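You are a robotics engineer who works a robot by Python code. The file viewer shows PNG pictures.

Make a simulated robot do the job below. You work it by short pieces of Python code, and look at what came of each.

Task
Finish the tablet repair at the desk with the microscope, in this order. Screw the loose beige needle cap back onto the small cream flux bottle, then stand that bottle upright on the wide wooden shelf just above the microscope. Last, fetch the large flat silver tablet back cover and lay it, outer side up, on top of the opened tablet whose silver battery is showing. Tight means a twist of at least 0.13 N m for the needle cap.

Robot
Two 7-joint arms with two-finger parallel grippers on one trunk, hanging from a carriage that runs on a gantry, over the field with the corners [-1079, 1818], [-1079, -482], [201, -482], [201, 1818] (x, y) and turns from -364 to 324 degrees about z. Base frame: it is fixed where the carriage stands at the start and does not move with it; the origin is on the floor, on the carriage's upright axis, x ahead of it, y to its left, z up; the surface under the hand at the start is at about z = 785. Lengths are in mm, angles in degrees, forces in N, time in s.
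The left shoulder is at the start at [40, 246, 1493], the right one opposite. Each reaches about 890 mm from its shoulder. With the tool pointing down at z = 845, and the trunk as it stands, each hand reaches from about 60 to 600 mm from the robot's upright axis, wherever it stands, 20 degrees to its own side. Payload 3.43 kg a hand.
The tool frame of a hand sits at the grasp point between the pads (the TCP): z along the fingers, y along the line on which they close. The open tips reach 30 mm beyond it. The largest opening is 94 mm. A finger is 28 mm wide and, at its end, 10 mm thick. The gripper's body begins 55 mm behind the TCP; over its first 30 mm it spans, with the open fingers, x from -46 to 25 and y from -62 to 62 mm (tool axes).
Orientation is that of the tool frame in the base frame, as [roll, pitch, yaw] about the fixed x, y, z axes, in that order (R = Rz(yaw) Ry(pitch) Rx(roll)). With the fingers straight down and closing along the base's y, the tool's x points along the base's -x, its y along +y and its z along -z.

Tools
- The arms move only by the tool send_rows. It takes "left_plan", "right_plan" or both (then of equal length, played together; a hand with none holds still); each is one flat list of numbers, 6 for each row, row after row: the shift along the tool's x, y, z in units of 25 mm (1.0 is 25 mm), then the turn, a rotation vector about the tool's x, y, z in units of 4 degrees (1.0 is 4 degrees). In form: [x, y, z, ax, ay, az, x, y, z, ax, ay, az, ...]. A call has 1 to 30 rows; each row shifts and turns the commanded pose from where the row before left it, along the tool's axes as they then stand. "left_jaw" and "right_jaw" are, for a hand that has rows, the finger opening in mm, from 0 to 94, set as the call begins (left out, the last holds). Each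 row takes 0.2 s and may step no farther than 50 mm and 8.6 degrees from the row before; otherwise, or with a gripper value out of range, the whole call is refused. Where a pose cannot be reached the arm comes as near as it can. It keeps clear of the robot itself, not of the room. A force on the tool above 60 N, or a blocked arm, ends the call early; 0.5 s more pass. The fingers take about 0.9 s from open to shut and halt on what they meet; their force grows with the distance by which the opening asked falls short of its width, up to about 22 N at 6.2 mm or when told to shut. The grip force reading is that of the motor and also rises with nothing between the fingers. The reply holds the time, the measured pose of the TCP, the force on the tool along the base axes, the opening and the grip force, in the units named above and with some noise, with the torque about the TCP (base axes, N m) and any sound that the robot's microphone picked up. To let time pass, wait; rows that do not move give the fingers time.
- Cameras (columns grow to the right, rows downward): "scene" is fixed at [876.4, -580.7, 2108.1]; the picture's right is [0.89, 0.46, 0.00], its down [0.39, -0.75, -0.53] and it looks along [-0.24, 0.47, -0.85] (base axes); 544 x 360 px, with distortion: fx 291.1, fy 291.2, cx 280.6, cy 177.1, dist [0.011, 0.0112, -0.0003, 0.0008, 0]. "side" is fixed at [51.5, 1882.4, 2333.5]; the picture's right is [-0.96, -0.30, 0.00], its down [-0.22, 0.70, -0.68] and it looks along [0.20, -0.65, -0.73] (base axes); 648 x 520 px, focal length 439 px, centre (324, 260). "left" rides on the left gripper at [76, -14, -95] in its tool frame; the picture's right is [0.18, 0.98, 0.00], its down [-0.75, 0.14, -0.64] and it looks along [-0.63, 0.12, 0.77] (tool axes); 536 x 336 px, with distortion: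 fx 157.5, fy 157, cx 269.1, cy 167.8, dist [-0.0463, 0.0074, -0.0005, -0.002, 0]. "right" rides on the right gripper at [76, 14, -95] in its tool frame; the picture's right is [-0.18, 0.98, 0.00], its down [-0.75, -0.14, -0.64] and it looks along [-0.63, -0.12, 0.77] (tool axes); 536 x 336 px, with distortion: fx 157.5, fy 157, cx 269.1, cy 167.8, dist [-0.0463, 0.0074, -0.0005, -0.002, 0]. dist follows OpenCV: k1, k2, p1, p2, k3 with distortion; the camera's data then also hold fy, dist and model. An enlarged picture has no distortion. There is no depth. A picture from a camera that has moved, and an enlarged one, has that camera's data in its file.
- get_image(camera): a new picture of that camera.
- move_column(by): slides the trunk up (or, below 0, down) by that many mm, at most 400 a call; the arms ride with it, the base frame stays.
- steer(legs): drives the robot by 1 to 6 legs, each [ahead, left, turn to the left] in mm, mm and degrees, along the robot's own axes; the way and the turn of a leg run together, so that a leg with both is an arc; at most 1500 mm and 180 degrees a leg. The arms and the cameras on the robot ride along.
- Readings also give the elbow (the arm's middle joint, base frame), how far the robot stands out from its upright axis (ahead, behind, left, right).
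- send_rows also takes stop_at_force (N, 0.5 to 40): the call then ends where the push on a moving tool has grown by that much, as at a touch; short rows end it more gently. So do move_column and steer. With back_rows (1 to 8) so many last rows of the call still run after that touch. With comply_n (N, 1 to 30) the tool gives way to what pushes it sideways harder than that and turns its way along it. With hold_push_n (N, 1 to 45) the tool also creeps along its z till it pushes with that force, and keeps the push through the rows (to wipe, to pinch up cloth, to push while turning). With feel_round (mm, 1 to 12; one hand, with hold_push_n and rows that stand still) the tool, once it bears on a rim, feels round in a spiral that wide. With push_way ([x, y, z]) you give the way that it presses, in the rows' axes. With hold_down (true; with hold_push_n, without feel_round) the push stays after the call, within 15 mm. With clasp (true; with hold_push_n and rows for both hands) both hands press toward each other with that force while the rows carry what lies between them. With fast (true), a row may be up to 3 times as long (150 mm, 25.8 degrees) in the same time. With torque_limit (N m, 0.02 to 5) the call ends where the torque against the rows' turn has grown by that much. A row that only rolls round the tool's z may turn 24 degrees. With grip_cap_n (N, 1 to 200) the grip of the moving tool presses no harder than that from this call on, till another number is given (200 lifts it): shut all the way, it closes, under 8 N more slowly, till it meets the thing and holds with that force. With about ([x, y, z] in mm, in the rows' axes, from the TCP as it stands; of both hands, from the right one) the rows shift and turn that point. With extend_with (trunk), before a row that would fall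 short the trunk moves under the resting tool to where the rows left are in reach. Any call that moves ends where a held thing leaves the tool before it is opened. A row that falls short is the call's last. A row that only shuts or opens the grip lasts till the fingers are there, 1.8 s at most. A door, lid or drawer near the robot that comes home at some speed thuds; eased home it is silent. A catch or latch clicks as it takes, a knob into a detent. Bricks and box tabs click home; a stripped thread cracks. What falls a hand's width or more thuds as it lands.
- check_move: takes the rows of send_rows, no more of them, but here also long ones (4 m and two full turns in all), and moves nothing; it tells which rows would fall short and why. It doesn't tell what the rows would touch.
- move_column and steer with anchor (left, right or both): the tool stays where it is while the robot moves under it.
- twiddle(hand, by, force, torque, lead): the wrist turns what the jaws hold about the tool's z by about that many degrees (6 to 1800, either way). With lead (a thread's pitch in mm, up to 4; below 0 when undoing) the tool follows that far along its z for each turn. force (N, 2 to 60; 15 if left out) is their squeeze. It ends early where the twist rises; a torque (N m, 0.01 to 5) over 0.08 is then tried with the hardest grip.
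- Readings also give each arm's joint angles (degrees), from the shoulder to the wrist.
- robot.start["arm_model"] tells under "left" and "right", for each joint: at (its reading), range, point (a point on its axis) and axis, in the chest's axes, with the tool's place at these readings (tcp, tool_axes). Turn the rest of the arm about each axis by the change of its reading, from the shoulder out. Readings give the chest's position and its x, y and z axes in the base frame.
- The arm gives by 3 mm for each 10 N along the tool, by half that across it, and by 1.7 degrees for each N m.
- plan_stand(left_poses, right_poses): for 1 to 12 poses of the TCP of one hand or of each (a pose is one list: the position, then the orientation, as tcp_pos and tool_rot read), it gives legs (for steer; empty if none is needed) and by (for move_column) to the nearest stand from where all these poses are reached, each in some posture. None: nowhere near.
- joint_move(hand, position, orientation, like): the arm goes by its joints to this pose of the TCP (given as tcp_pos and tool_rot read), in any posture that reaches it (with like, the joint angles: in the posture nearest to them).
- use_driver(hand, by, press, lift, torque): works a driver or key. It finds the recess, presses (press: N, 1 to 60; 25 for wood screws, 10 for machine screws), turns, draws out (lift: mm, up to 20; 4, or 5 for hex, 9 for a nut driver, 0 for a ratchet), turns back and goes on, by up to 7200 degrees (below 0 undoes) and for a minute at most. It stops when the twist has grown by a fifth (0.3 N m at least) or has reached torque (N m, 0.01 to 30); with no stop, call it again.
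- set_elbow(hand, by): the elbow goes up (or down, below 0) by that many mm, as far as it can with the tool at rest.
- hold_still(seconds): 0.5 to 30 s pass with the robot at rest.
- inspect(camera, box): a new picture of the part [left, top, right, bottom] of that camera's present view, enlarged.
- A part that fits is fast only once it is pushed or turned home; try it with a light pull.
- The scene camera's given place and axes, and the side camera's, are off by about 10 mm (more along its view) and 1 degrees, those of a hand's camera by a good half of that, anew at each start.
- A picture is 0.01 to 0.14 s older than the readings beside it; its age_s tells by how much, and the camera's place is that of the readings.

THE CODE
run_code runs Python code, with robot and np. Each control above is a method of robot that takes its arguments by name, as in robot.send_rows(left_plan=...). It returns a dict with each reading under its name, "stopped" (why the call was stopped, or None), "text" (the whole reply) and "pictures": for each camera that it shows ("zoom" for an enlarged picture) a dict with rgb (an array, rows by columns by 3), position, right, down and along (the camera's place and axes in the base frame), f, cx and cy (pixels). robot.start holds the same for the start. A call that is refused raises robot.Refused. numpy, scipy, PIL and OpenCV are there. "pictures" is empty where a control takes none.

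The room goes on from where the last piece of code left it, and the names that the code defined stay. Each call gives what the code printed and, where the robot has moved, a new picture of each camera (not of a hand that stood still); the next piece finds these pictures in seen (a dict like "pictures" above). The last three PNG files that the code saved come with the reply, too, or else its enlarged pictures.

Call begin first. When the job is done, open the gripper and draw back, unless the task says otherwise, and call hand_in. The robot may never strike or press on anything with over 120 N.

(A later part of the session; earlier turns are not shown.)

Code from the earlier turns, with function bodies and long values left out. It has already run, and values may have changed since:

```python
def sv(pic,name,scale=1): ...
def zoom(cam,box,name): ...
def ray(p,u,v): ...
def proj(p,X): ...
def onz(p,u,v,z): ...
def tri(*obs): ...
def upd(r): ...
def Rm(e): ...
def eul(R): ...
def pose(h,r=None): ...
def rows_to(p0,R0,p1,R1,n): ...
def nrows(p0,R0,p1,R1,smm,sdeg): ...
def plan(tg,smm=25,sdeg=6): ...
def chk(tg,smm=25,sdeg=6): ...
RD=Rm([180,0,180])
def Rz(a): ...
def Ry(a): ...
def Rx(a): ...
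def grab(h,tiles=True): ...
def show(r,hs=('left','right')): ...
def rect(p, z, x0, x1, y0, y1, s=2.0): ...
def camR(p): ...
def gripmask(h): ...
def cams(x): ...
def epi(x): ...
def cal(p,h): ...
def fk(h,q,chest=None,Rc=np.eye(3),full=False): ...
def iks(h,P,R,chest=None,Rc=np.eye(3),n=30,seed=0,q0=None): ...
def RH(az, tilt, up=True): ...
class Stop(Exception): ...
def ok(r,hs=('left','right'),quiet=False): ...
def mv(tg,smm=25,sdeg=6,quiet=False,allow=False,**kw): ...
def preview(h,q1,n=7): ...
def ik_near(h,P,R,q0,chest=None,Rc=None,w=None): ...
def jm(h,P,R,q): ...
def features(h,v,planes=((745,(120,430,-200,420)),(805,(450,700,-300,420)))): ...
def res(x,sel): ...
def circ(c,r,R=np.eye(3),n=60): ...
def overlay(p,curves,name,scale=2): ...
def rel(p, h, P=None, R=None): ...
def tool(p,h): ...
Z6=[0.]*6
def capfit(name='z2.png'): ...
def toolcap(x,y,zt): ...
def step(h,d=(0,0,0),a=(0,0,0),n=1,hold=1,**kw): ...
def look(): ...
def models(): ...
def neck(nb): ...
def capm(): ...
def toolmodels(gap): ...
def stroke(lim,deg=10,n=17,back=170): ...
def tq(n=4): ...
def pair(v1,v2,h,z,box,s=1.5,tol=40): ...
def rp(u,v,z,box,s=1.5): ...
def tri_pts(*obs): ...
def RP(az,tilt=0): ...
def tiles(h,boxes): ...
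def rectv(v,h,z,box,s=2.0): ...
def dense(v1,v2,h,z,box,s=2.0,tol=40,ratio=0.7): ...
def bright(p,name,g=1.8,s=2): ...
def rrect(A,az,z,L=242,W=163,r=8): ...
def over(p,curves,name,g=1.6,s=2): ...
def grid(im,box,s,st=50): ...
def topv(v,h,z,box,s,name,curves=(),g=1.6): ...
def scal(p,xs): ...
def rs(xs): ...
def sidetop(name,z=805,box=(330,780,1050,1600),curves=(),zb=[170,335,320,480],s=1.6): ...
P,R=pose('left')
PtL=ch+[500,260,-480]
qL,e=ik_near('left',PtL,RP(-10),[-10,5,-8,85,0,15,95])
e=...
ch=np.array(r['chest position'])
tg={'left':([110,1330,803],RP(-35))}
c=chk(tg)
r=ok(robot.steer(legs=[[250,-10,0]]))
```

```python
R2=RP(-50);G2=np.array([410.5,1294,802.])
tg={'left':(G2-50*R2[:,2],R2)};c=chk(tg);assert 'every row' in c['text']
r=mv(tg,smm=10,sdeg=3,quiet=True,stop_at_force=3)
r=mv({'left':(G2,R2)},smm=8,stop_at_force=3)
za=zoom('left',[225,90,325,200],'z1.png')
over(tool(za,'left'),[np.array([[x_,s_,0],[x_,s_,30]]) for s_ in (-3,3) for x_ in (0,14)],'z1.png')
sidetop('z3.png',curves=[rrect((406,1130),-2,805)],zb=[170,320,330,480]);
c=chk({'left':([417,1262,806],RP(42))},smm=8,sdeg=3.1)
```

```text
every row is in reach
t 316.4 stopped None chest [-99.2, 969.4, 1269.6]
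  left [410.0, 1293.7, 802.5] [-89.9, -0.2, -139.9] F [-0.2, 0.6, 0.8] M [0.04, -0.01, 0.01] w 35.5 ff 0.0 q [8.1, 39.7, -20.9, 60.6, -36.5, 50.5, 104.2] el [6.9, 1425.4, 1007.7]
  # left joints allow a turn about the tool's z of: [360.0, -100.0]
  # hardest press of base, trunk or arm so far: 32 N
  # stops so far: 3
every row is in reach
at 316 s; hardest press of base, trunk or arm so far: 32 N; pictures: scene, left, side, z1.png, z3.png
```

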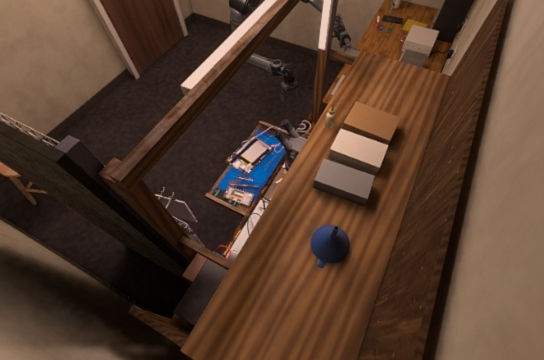

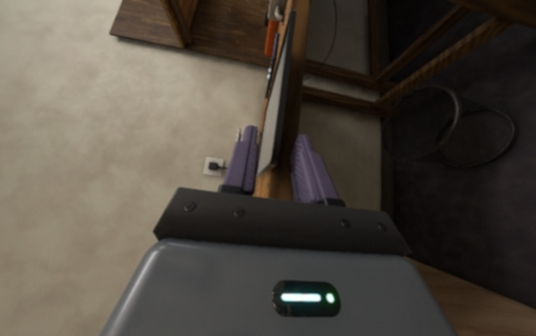

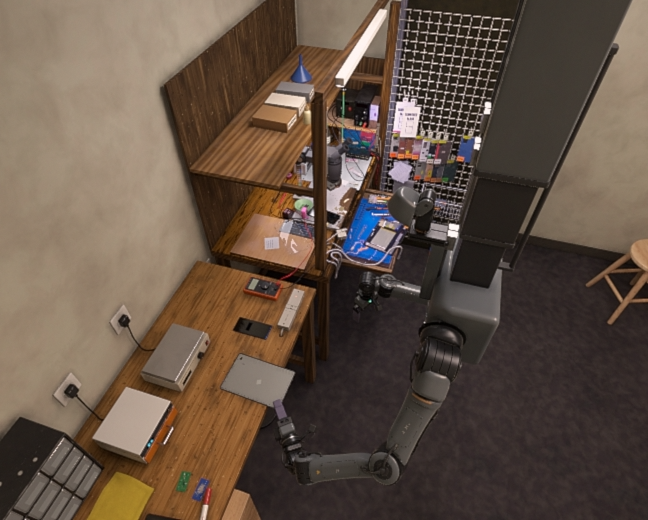

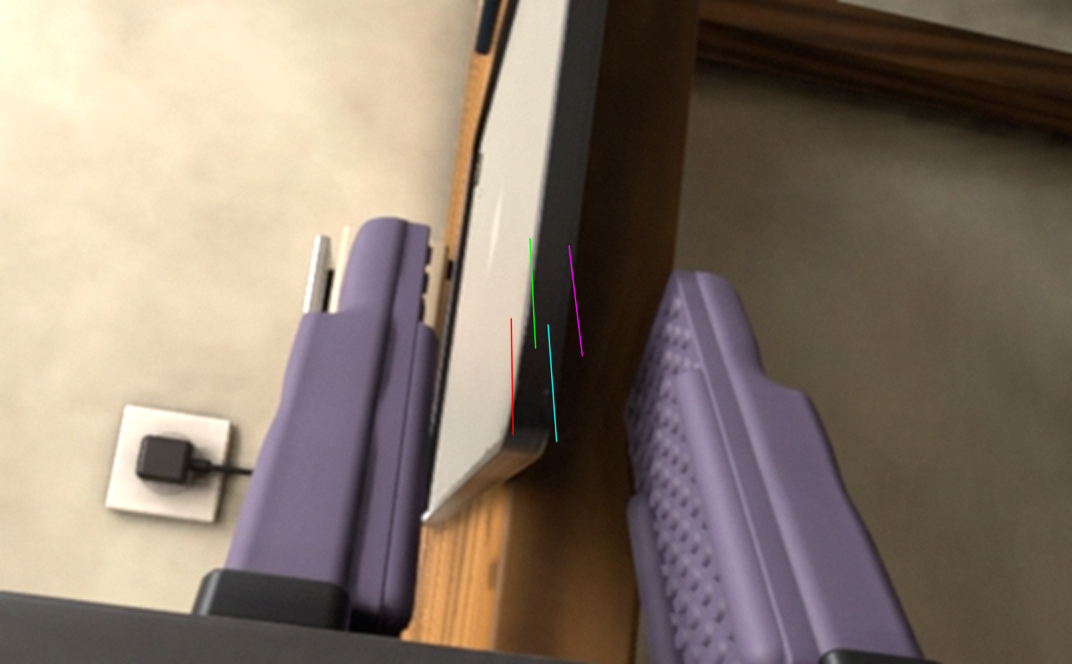

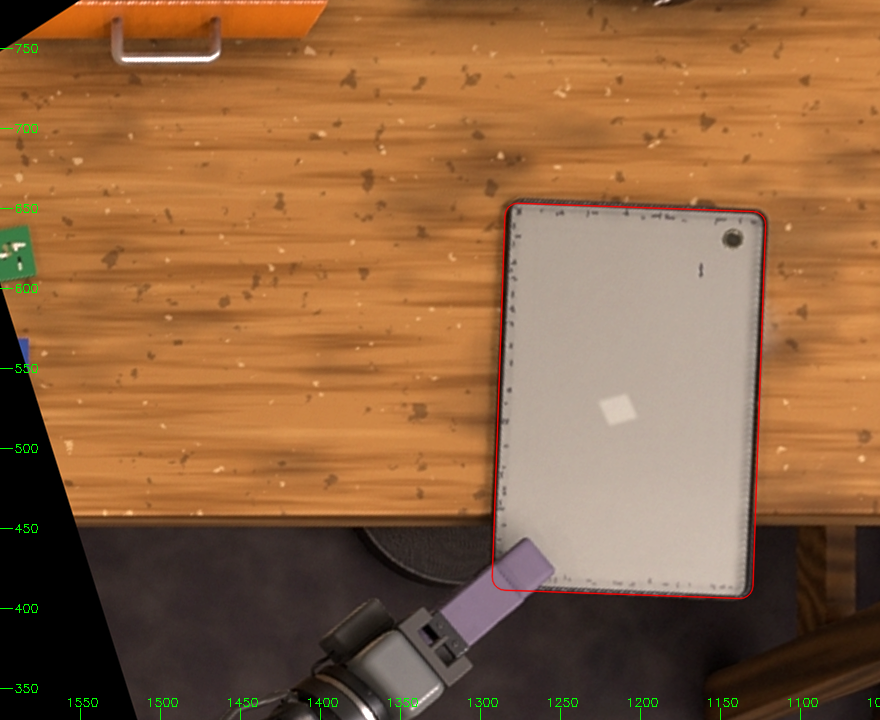

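```python
ok(step('left',d=(0,-1,-4),hold=3,left_jaw=14),['left'],quiet=True)
ok(robot.send_rows(left_plan=Z6*8,left_jaw=0,grip_cap_n=7),['left'],quiet=True)
r=ok(robot.send_rows(left_plan=Z6*4,left_jaw=0,grip_cap_n=200),['left'])
ok(step('left',d=(0,-5,0),n=3,hold=4),['left'])
r=mv({'left':([411,1280,808],RP(-10))},smm=8,sdeg=2,stop_at_force=5)
r=ok(robot.steer(legs=[[0,-50,0]],anchor='left'))
sidetop('z3.png',zb=[170,320,330,480]);
za=zoom('left',[225,20,345,200],'z1.png');bright(za,'z1.png',1.6,1.5)
```

```text
t 320.7 stopped None chest [-99.3, 969.6, 1269.6]
  left [406.4, 1295.2, 803.2] [-90.2, 0.2, -139.9] F [-0.4, -0.1, -0.1] M [0.06, 0.0, 0.01] w 5.5 ff 21.9 q [7.2, 40.1, -20.3, 61.5, -36.6, 50.3, 104.2] el [2.0, 1425.5, 1010.3]
  # left_mean force: [0.11, 0.02, 0.52]
  # right_mean force: [-0.04, -0.17, -0.1]
  # left joints allow a turn about the tool's z of: [360.0, -100.0]
  # hardest press of base, trunk or arm so far: 32 N
  # stops so far: 3
t 322.2 stopped None chest [-99.4, 969.5, 1269.6]
  left [405.8, 1296.3, 807.3] [-90.2, -0.1, -139.9] F [-0.5, 0.2, -1.3] M [0.1, 0.06, -0.01] w 5.5 ff 21.8 q [6.4, 40.4, -19.3, 62.9, -36.7, 49.4, 104.8] el [-1.6, 1429.4, 1008.6]
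  # left_mean force: [0.22, 0.24, -1.08]
  # right_mean force: [-0.07, 0.16, 0.04]
  # left joints allow a turn about the tool's z of: [360.0, -100.0]
  # hardest press of base, trunk or arm so far: 32 N
  # stops so far: 3
t 326.7 stopped None chest [-99.5, 969.2, 1269.4]
  left [412.4, 1279.4, 807.5] [-90.0, 0.2, -100.2] F [0.4, -0.4, -1.2] M [-0.02, 0.11, 0.02] w 5.5 ff 21.9 q [-14.1, 15.3, 0.4, 86.8, -7.2, 19.5, 102.4] el [-110.1, 1303.6, 945.0]
  # left joints allow a turn about the tool's z of: [320.0, -100.0]
  # hardest press of base, trunk or arm so far: 32 N
  # stops so far: 3
t 328.4 stopped None chest [-98.7, 919.7, 1269.0]
  left [412.6, 1281.5, 808.2] [-90.0, 0.3, -100.2] F [0.6, -1.0, -1.8] M [0.01, 0.11, 0.04] w 5.5 ff 21.8 q [-13.5, 19.3, 3.9, 83.7, -10.0, 22.3, 105.8] el [-105.1, 1277.3, 949.2]
  right [230.5, 678.3, 750.3] [179.9, 0.0, 149.8] F [-1.1, -0.4, 0.6] M [-0.02, -0.02, -0.02] w 93.7 ff 0.2 q [-17.8, -1.6, 2.3, 113.1, -8.6, -95.3, 36.4] el [-129.3, 682.7, 937.3]
  # hardest press of base, trunk or arm so far: 32 N
  # stops so far: 3
at 328 s; hardest press of base, trunk or arm so far: 32 N; pictures: scene, right, left, side, z3.png, z1.png
```

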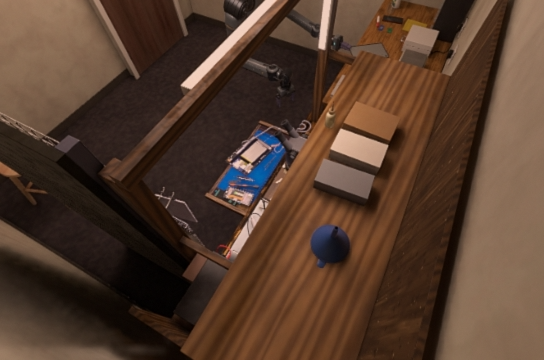

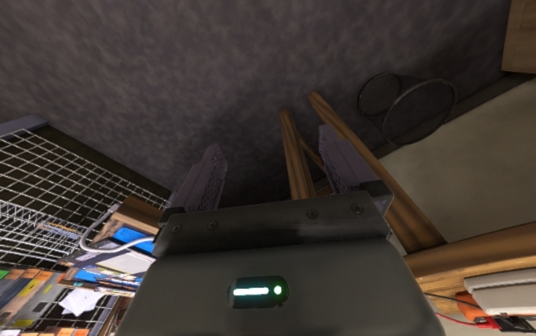

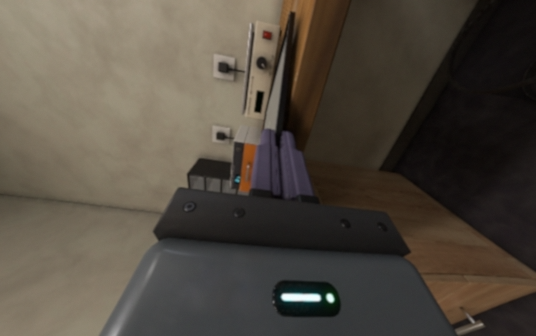

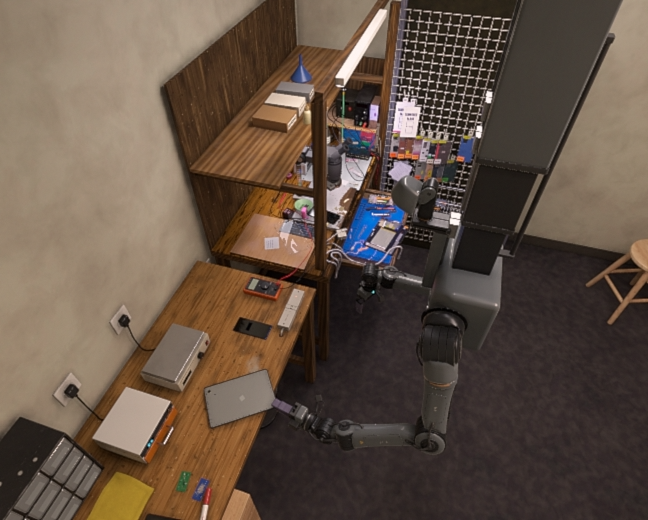

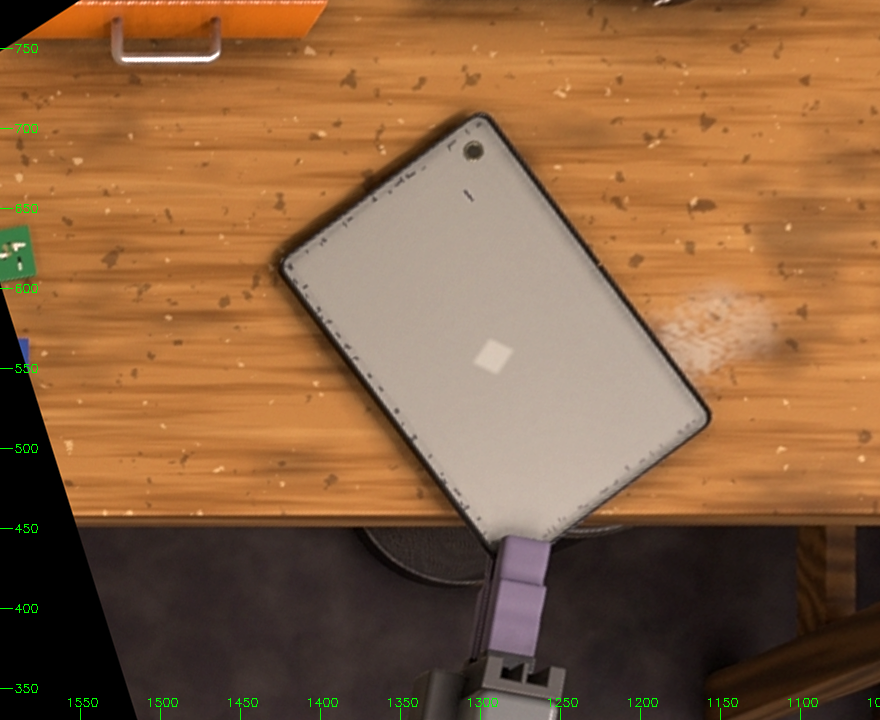

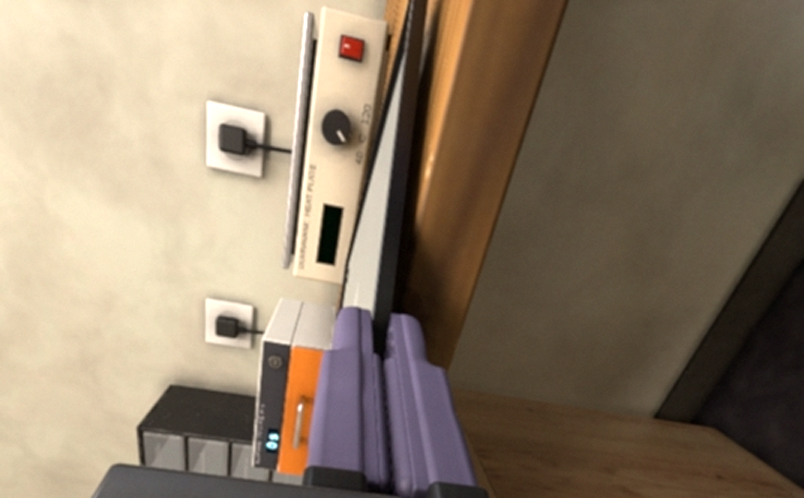

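```python
tg={'left':([413,1262,808],RP(42.4))};c=chk(tg,smm=8,sdeg=2);assert 'every row' in c['text']
r=mv(tg,smm=8,sdeg=2,stop_at_force=5)
sidetop('z3.png',zb=[170,335,330,495],curves=[rrect((581,1266),90,805)]);
print(robot.check_move(left_plan=[0,0.2,0,0,0,0]+[0,0,-0.4,0,0,0]*5)['text'])
```

```text
every row is in reach
t 334.9 stopped None chest [-98.9, 919.3, 1269.4]
  left [411.4, 1260.0, 808.1] [-90.0, 0.0, -47.8] F [0.8, -0.3, -1.3] M [-0.11, 0.07, -0.02] w 5.5 ff 21.8 q [-3.1, -9.8, -2.4, 77.4, 45.9, 17.7, 93.8] el [-47.8, 1106.9, 936.7]
  # left joints allow a turn about the tool's z of: [290.0, -10.0]
  # hardest press of base, trunk or arm so far: 32 N
  # stops so far: 3
every row is in reach
at 335 s; hardest press of base, trunk or arm so far: 32 N; pictures: scene, left, side, z3.png
```

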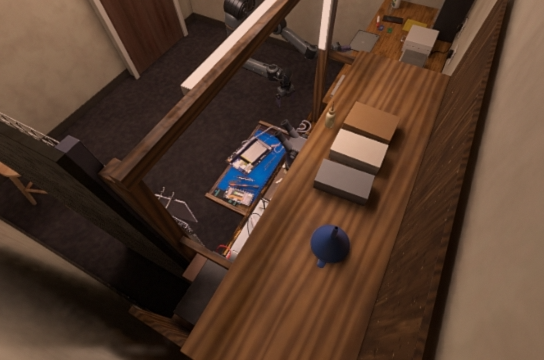

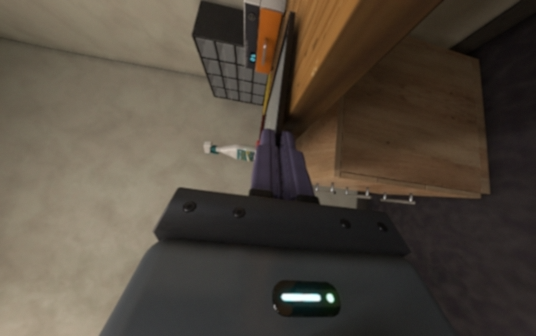

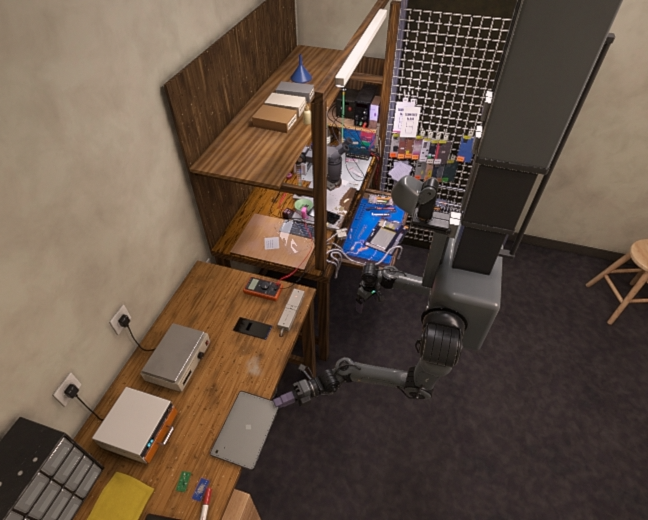

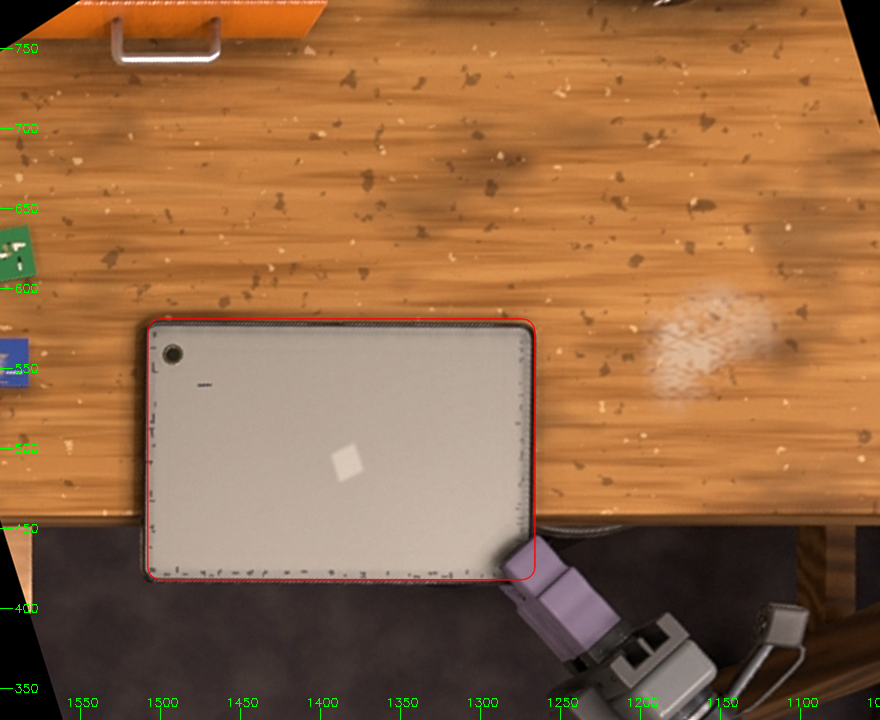

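```python
ok(step('left',d=(0,5.5,0),n=3,hold=2),['left'],quiet=True)
ok(step('left',hold=5,left_jaw=36),['left'],quiet=True)
r=ok(step('left',d=(0,0,-50),n=5),['left'])
tg={'left':([350,1300,803],RP(0))};c=chk(tg,sdeg=4);assert 'every row' in c['text']
r=mv(tg,smm=15,sdeg=4,quiet=True)
r=ok(robot.steer(legs=[[-20,110,0]]))
sidetop('z3.png',zb=[170,335,330,495],curves=[rrect((579,1267),90,805)]);
```

```text
t 339.3 stopped None chest [-98.0, 919.8, 1270.2]
  left [374.3, 1227.0, 803.9] [-90.5, 0.1, -47.8] F [0.6, 0.9, -0.7] M [-0.02, -0.06, -0.01] w 36.5 ff 0.0 q [-8.3, -10.1, -8.6, 80.6, 51.7, 18.5, 95.3] el [-77.7, 1100.6, 939.4]
  # left joints allow a turn about the tool's z of: [280.0, 0.0]
  # hardest press of base, trunk or arm so far: 32 N
  # stops so far: 3
every row is in reach
t 343.8 stopped None chest [-118.6, 1030.8, 1269.3]
  left [329.6, 1412.1, 801.5] [-89.8, 0.2, -89.9] F [0.0, -0.9, 0.3] M [0.03, -0.03, -0.01] w 36.5 ff 0.0 q [-23.3, 25.7, -7.6, 90.5, 18.1, 20.6, 117.3] el [-174.5, 1419.6, 977.8]
  right [209.6, 788.7, 750.6] [180.0, 0.0, 149.7] F [-1.0, -0.8, 0.2] M [0.02, 0.01, 0.02] w 93.7 ff 0.0 q [-17.8, -1.6, 2.3, 113.1, -8.6, -95.3, 36.4] el [-155.0, 793.5, 937.6]
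  # hardest press of base, trunk or arm so far: 32 N
  # stops so far: 3
at 344 s; hardest press of base, trunk or arm so far: 32 N; pictures: scene, right, left, side, z3.png
```

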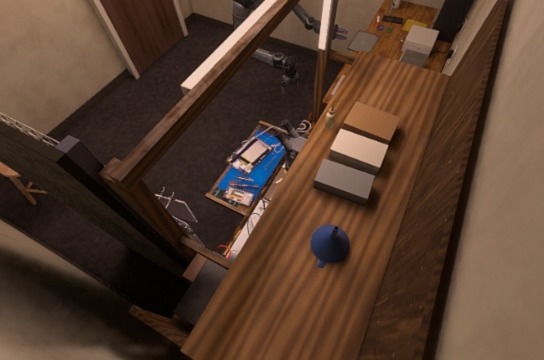

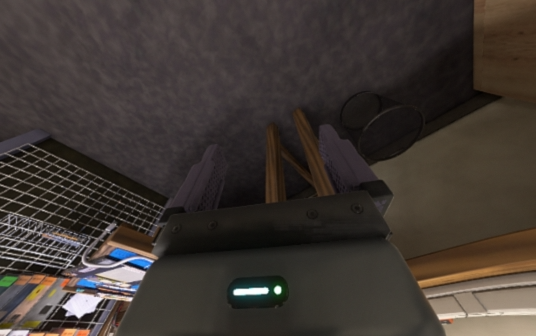

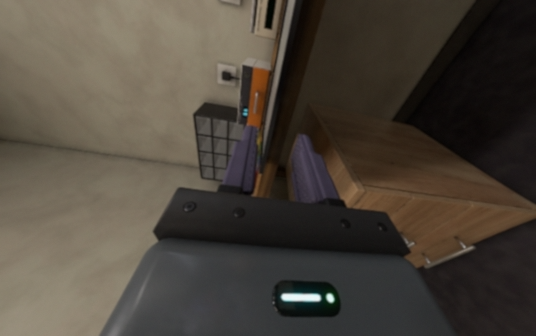

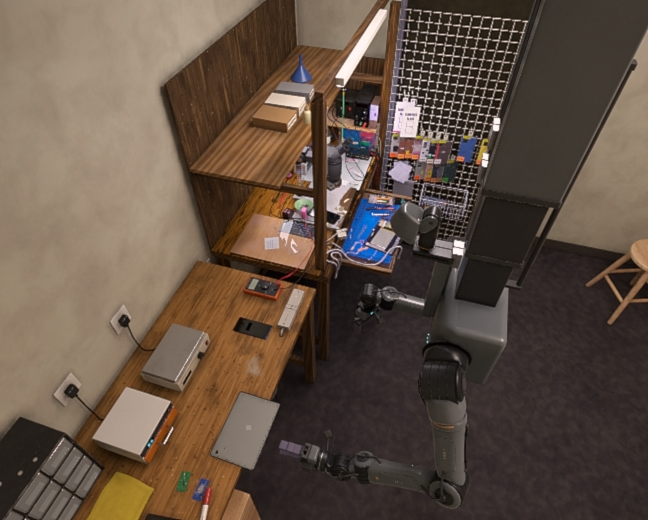

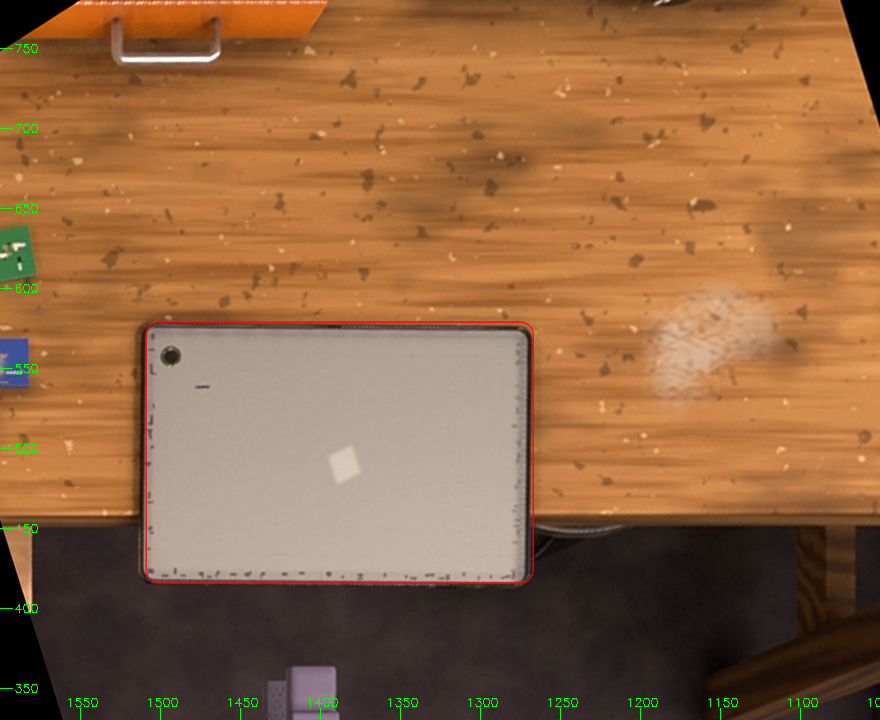

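```python
r=mv({'left':([370,1396,802.5],RP(0))},smm=10,quiet=True)
r=mv({'left':([407,1396,802.5],RP(0))},smm=8,stop_at_force=3)
za=zoom('left',[225,90,325,200],'z1.png')
def edgeline(z_,y_): return np.linspace([-60,y_,z_],[100,y_,z_],10)
over(tool(za,'left'),[edgeline(8,-3),edgeline(8,3)]+[np.array([[14,s_,8],[14,s_,30]]) for s_ in (-18,18)],'z1.png')
sidetop('z3.png',zb=[170,335,330,495],curves=[rrect((579,1269),90,805)]);
```

```text
t 347.1 stopped None chest [-118.5, 1031.3, 1269.3]
  left [407.6, 1396.1, 804.0] [-90.2, -0.1, -89.9] F [-0.2, -0.5, -0.2] M [-0.02, 0.02, -0.03] w 36.5 ff 0.0 q [-10.8, 22.8, -9.9, 82.7, 14.4, 16.9, 115.0] el [-109.3, 1404.1, 951.2]
  # left joints allow a turn about the tool's z of: [330.0, -100.0]
  # hardest press of base, trunk or arm so far: 32 N
  # stops so far: 3
at 347 s; hardest press of base, trunk or arm so far: 32 N; pictures: scene, left, side, z1.png, z3.png
```

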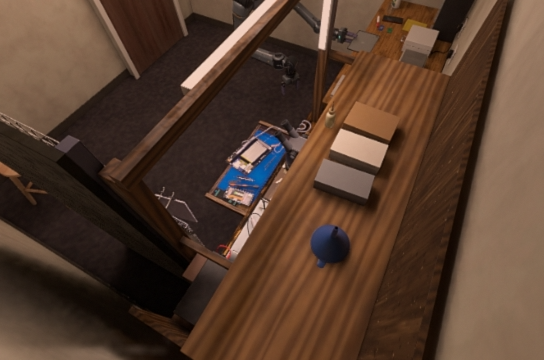

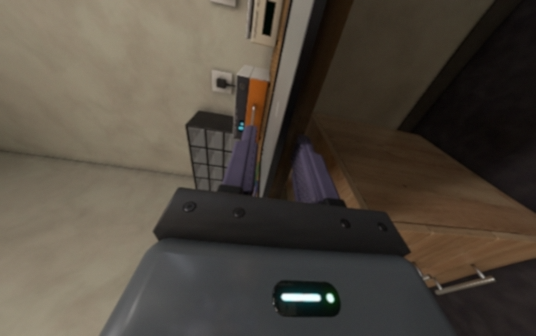

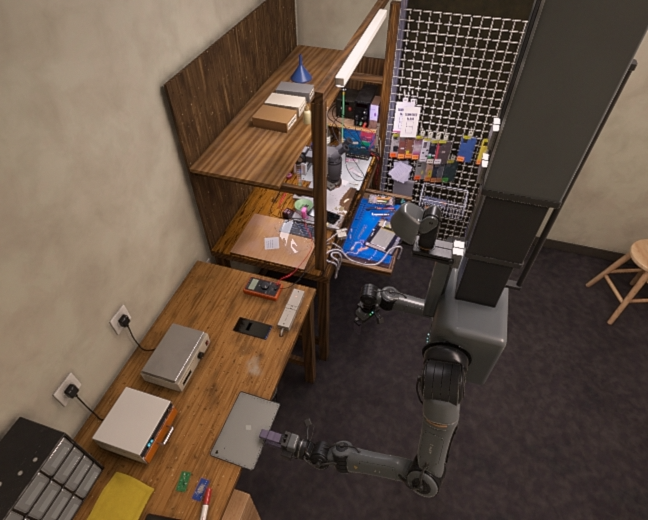

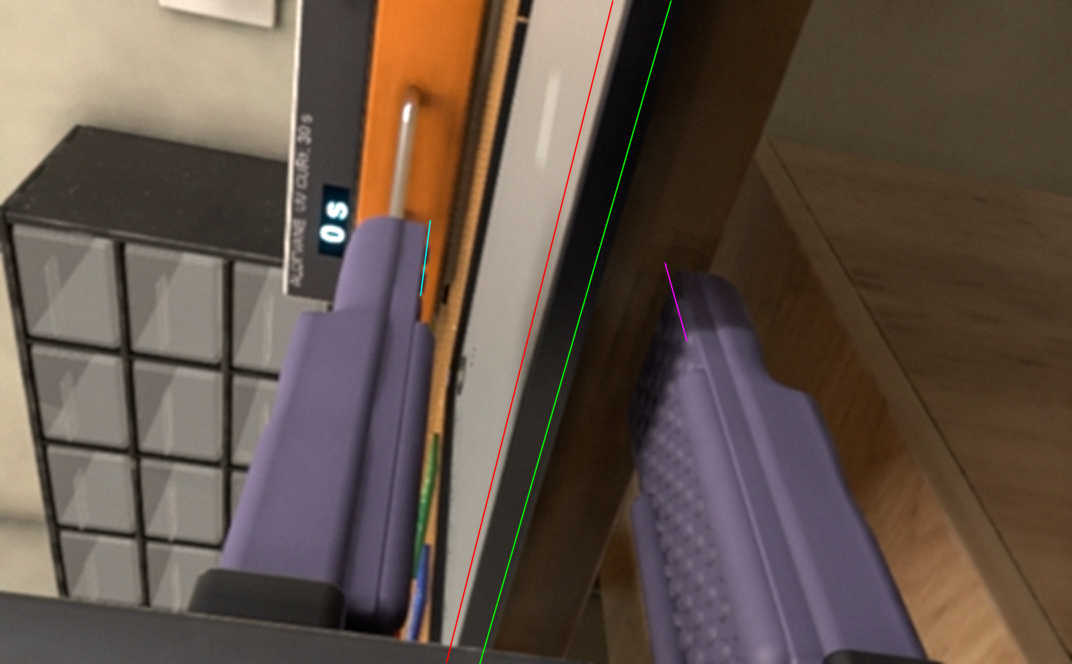

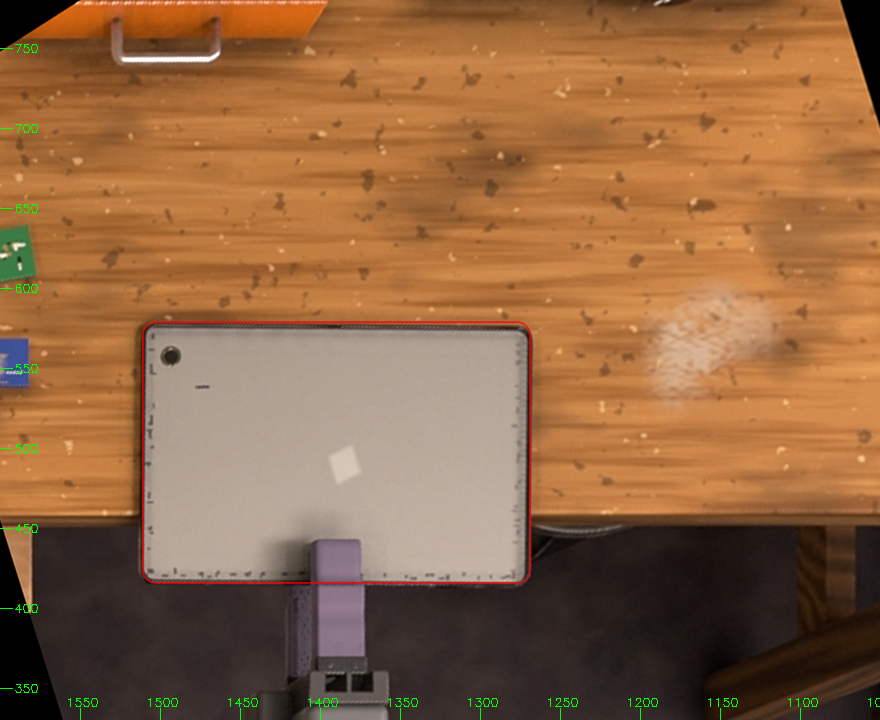

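```python
ok(step('left',d=(0,1.5,0),hold=3,left_jaw=14),['left'],quiet=True)
ok(robot.send_rows(left_plan=Z6*8,left_jaw=0,grip_cap_n=7),['left'],quiet=True)
r=ok(robot.send_rows(left_plan=Z6*4,left_jaw=0,grip_cap_n=200),['left'])
r=ok(step('left',d=(0,-25,0),n=6,hold=5),['left'])
za=zoom('left',[225,0,345,200],'z1.png');over(tool(za,'left'),[edgeline(8,-3),edgeline(8,3),edgeline(171,-3)],'z1.png')
r=ok(robot.move_column(by=150))
zb=zoom('left',[225,0,345,200],'z2.png');over(tool(zb,'left'),[edgeline(8,-3),edgeline(8,3),edgeline(171,-3)],'z2.png')
print(robot.check_move(left_plan=[0,0,0,0,0,6/4]*30)['text'])
```

```text
t 351.4 stopped None chest [-118.7, 1030.1, 1269.8]
  left [408.9, 1396.4, 802.0] [-90.2, -0.1, -89.9] F [0.0, -0.2, -0.5] M [0.02, 0.04, 0.02] w 5.3 ff 21.9 q [-10.7, 22.7, -10.0, 82.3, 14.4, 17.2, 115.0] el [-110.1, 1403.3, 952.6]
  # left_mean force: [0.05, 0.16, 0.55]
  # right_mean force: [0.29, 0.04, -0.04]
  # left joints allow a turn about the tool's z of: [330.0, -100.0]
  # hardest press of base, trunk or arm so far: 32 N
  # stops so far: 3
t 353.7 stopped None chest [-118.8, 1030.0, 1269.7]
  left [408.7, 1397.0, 826.5] [-90.3, -0.1, -89.9] F [-0.9, -0.7, -1.7] M [0.05, 0.09, 0.0] w 5.3 ff 22.2 q [-12.2, 24.9, -10.1, 87.7, 15.1, 13.1, 116.0] el [-114.7, 1413.2, 961.8]
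  # left_mean force: [0.06, -0.06, -0.78]
  # right_mean force: [-0.19, 0.01, 0.05]
  # left joints allow a turn about the tool's z of: [320.0, -90.0]
  # hardest press of base, trunk or arm so far: 32 N
  # stops so far: 3
t 356.1 stopped None chest [-118.8, 1031.5, 1418.4]
  left [407.5, 1396.8, 976.4] [-90.4, 0.0, -89.9] F [0.0, 0.3, -0.6] M [0.0, 0.06, -0.03] w 5.3 ff 22.3 q [-12.4, 24.9, -10.0, 88.0, 15.2, 12.9, 115.9] el [-114.9, 1418.1, 1111.9]
  right [207.6, 789.0, 898.9] [180.0, 0.0, 149.7] F [-0.3, 0.6, 0.6] M [0.0, -0.01, 0.02] w 93.7 ff 0.1 q [-17.9, -1.6, 2.4, 113.3, -8.6, -95.5, 36.3] el [-153.1, 793.4, 1086.9]
  # hardest press of base, trunk or arm so far: 32 N
  # stops so far: 3
every row is in reach
at 356 s; hardest press of base, trunk or arm so far: 32 N; pictures: scene, right, left, side, z1.png, z2.png
```

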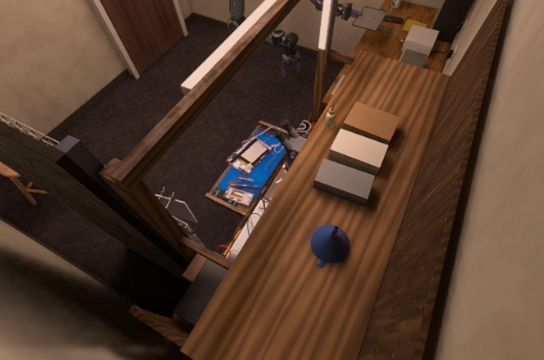

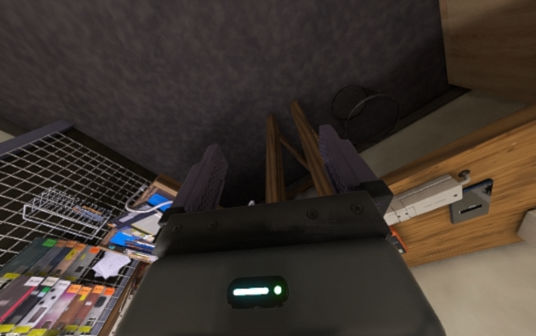

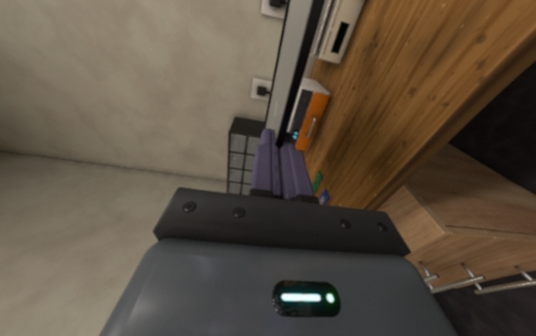

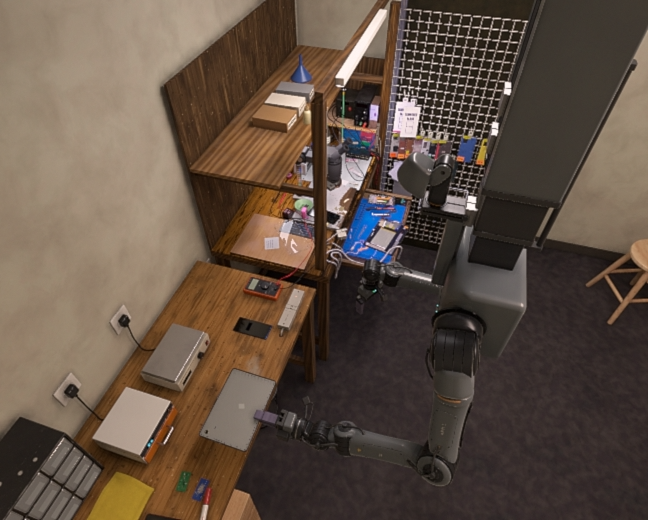

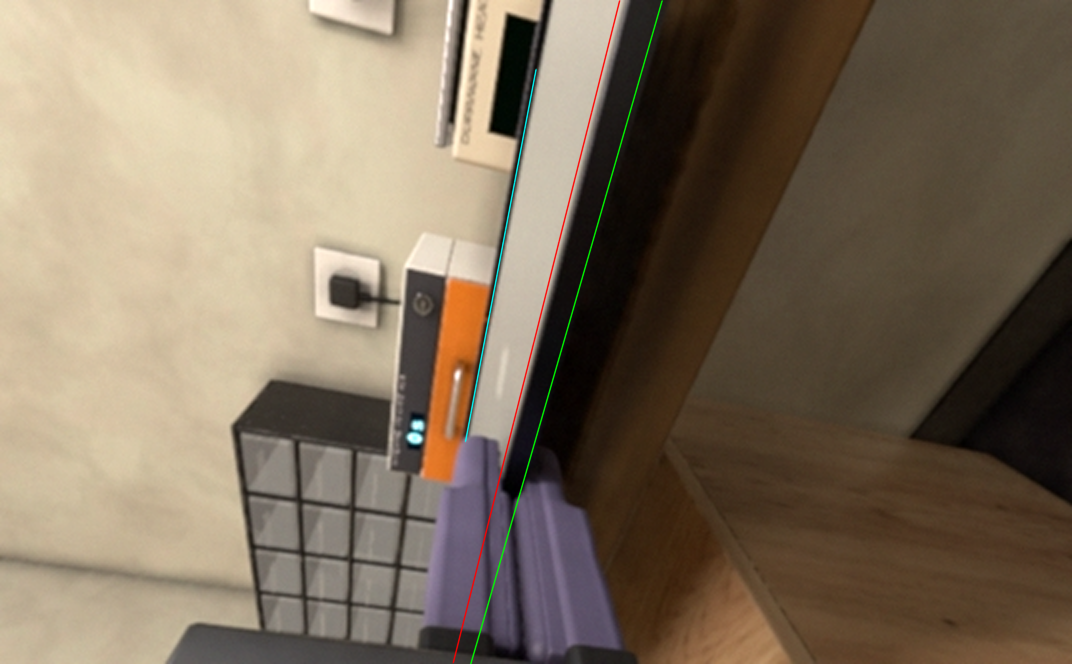

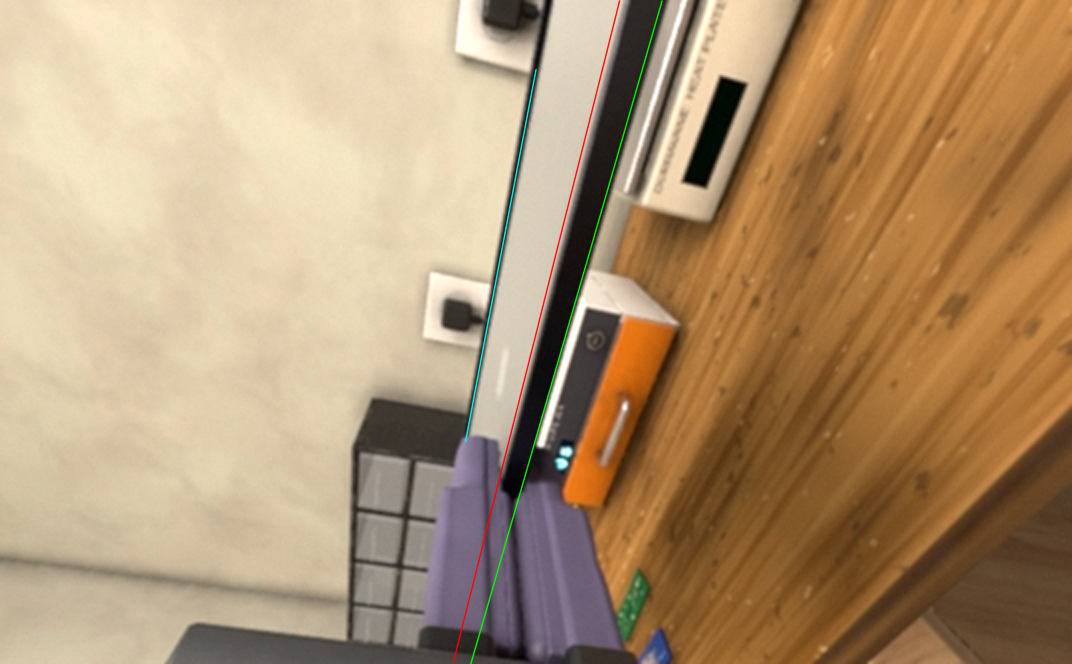

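```python
r=ok(robot.send_rows(left_plan=[0,0,0,0,0,6/4]*30),['left'])
r=ok(robot.hold_still(seconds=0.5),['left'],quiet=True)
zb=zoom('left',[225,0,345,200],'z2.png');over(tool(zb,'left'),[edgeline(8,-3),edgeline(8,3),edgeline(171,-3),edgeline(171,3)],'z2.png')
zc=zoom('side',[185,355,305,465],'z3.png');bright(zc,'z3.png',1.4,1.5)
```

```text
t 362.4 stopped None chest [-118.9, 1030.5, 1419.3]
  left [409.5, 1397.5, 976.1] [90.2, 0.1, 89.7] F [0.5, 0.3, -1.6] M [-0.03, 0.09, 0.01] w 5.3 ff 21.7 q [3.0, 45.2, -50.3, 83.3, 47.8, 2.6, -39.7] el [-45.1, 1499.3, 1163.5]
  # left joints allow a turn about the tool's z of: [140.0, -270.0]
  # hardest press of base, trunk or arm so far: 32 N
  # stops so far: 3
at 363 s; hardest press of base, trunk or arm so far: 32 N; pictures: scene, left, side, z2.png, z3.png
```

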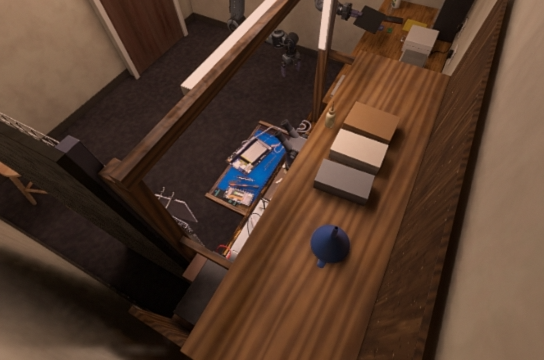

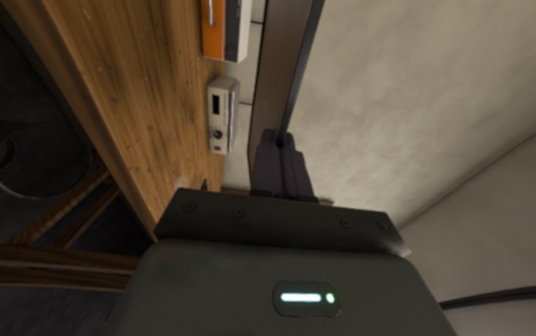

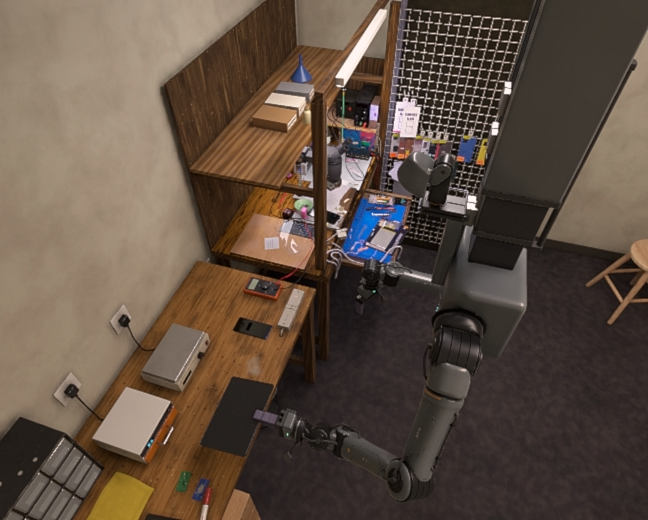

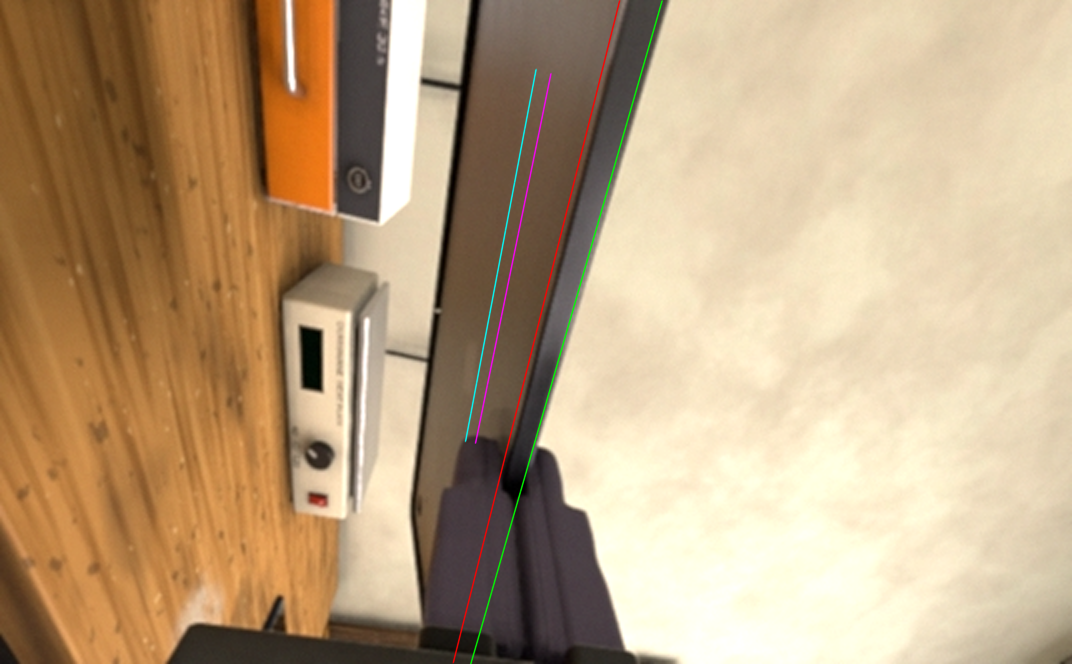

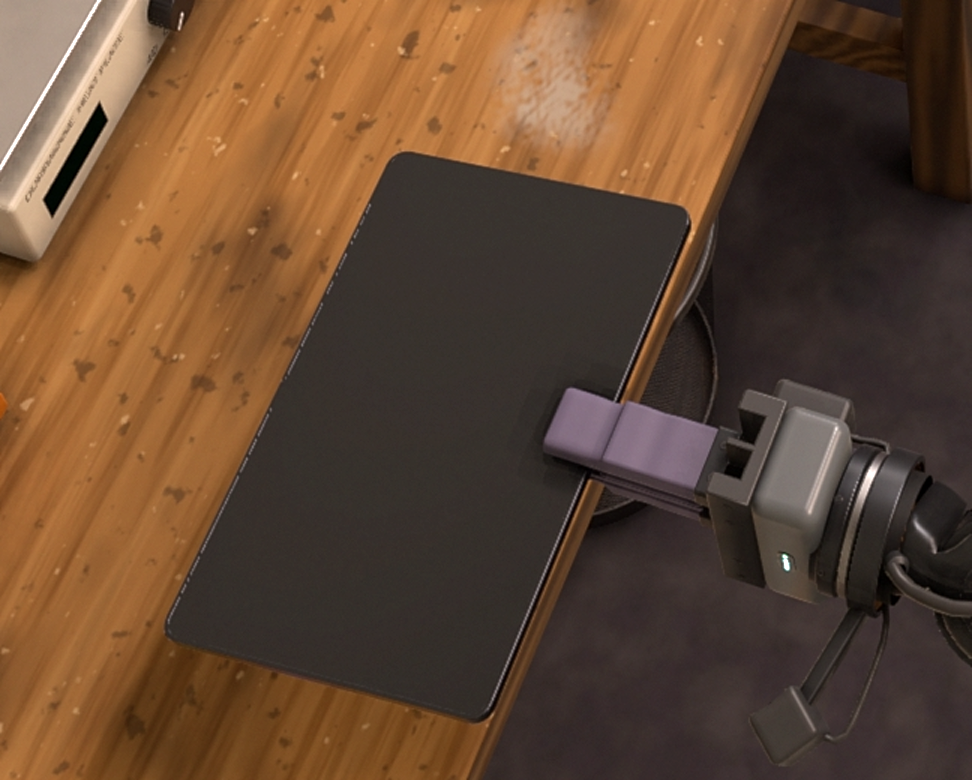

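```python
z1=zoom('side',[205,368,280,425],'z1.png');bright(z1,'z1.png',3.0,1.5)
z2=zoom('side',[195,405,270,462],'z2.png');bright(z2,'z2.png',3.0,1.5)
z3=zoom('scene',[345,0,395,40],'z3.png');bright(z3,'z3.png',3.0,1.5)
```

```text
at 363 s; hardest press of base, trunk or arm so far: 32 N; pictures: z1.png, z2.png, z3.png
```

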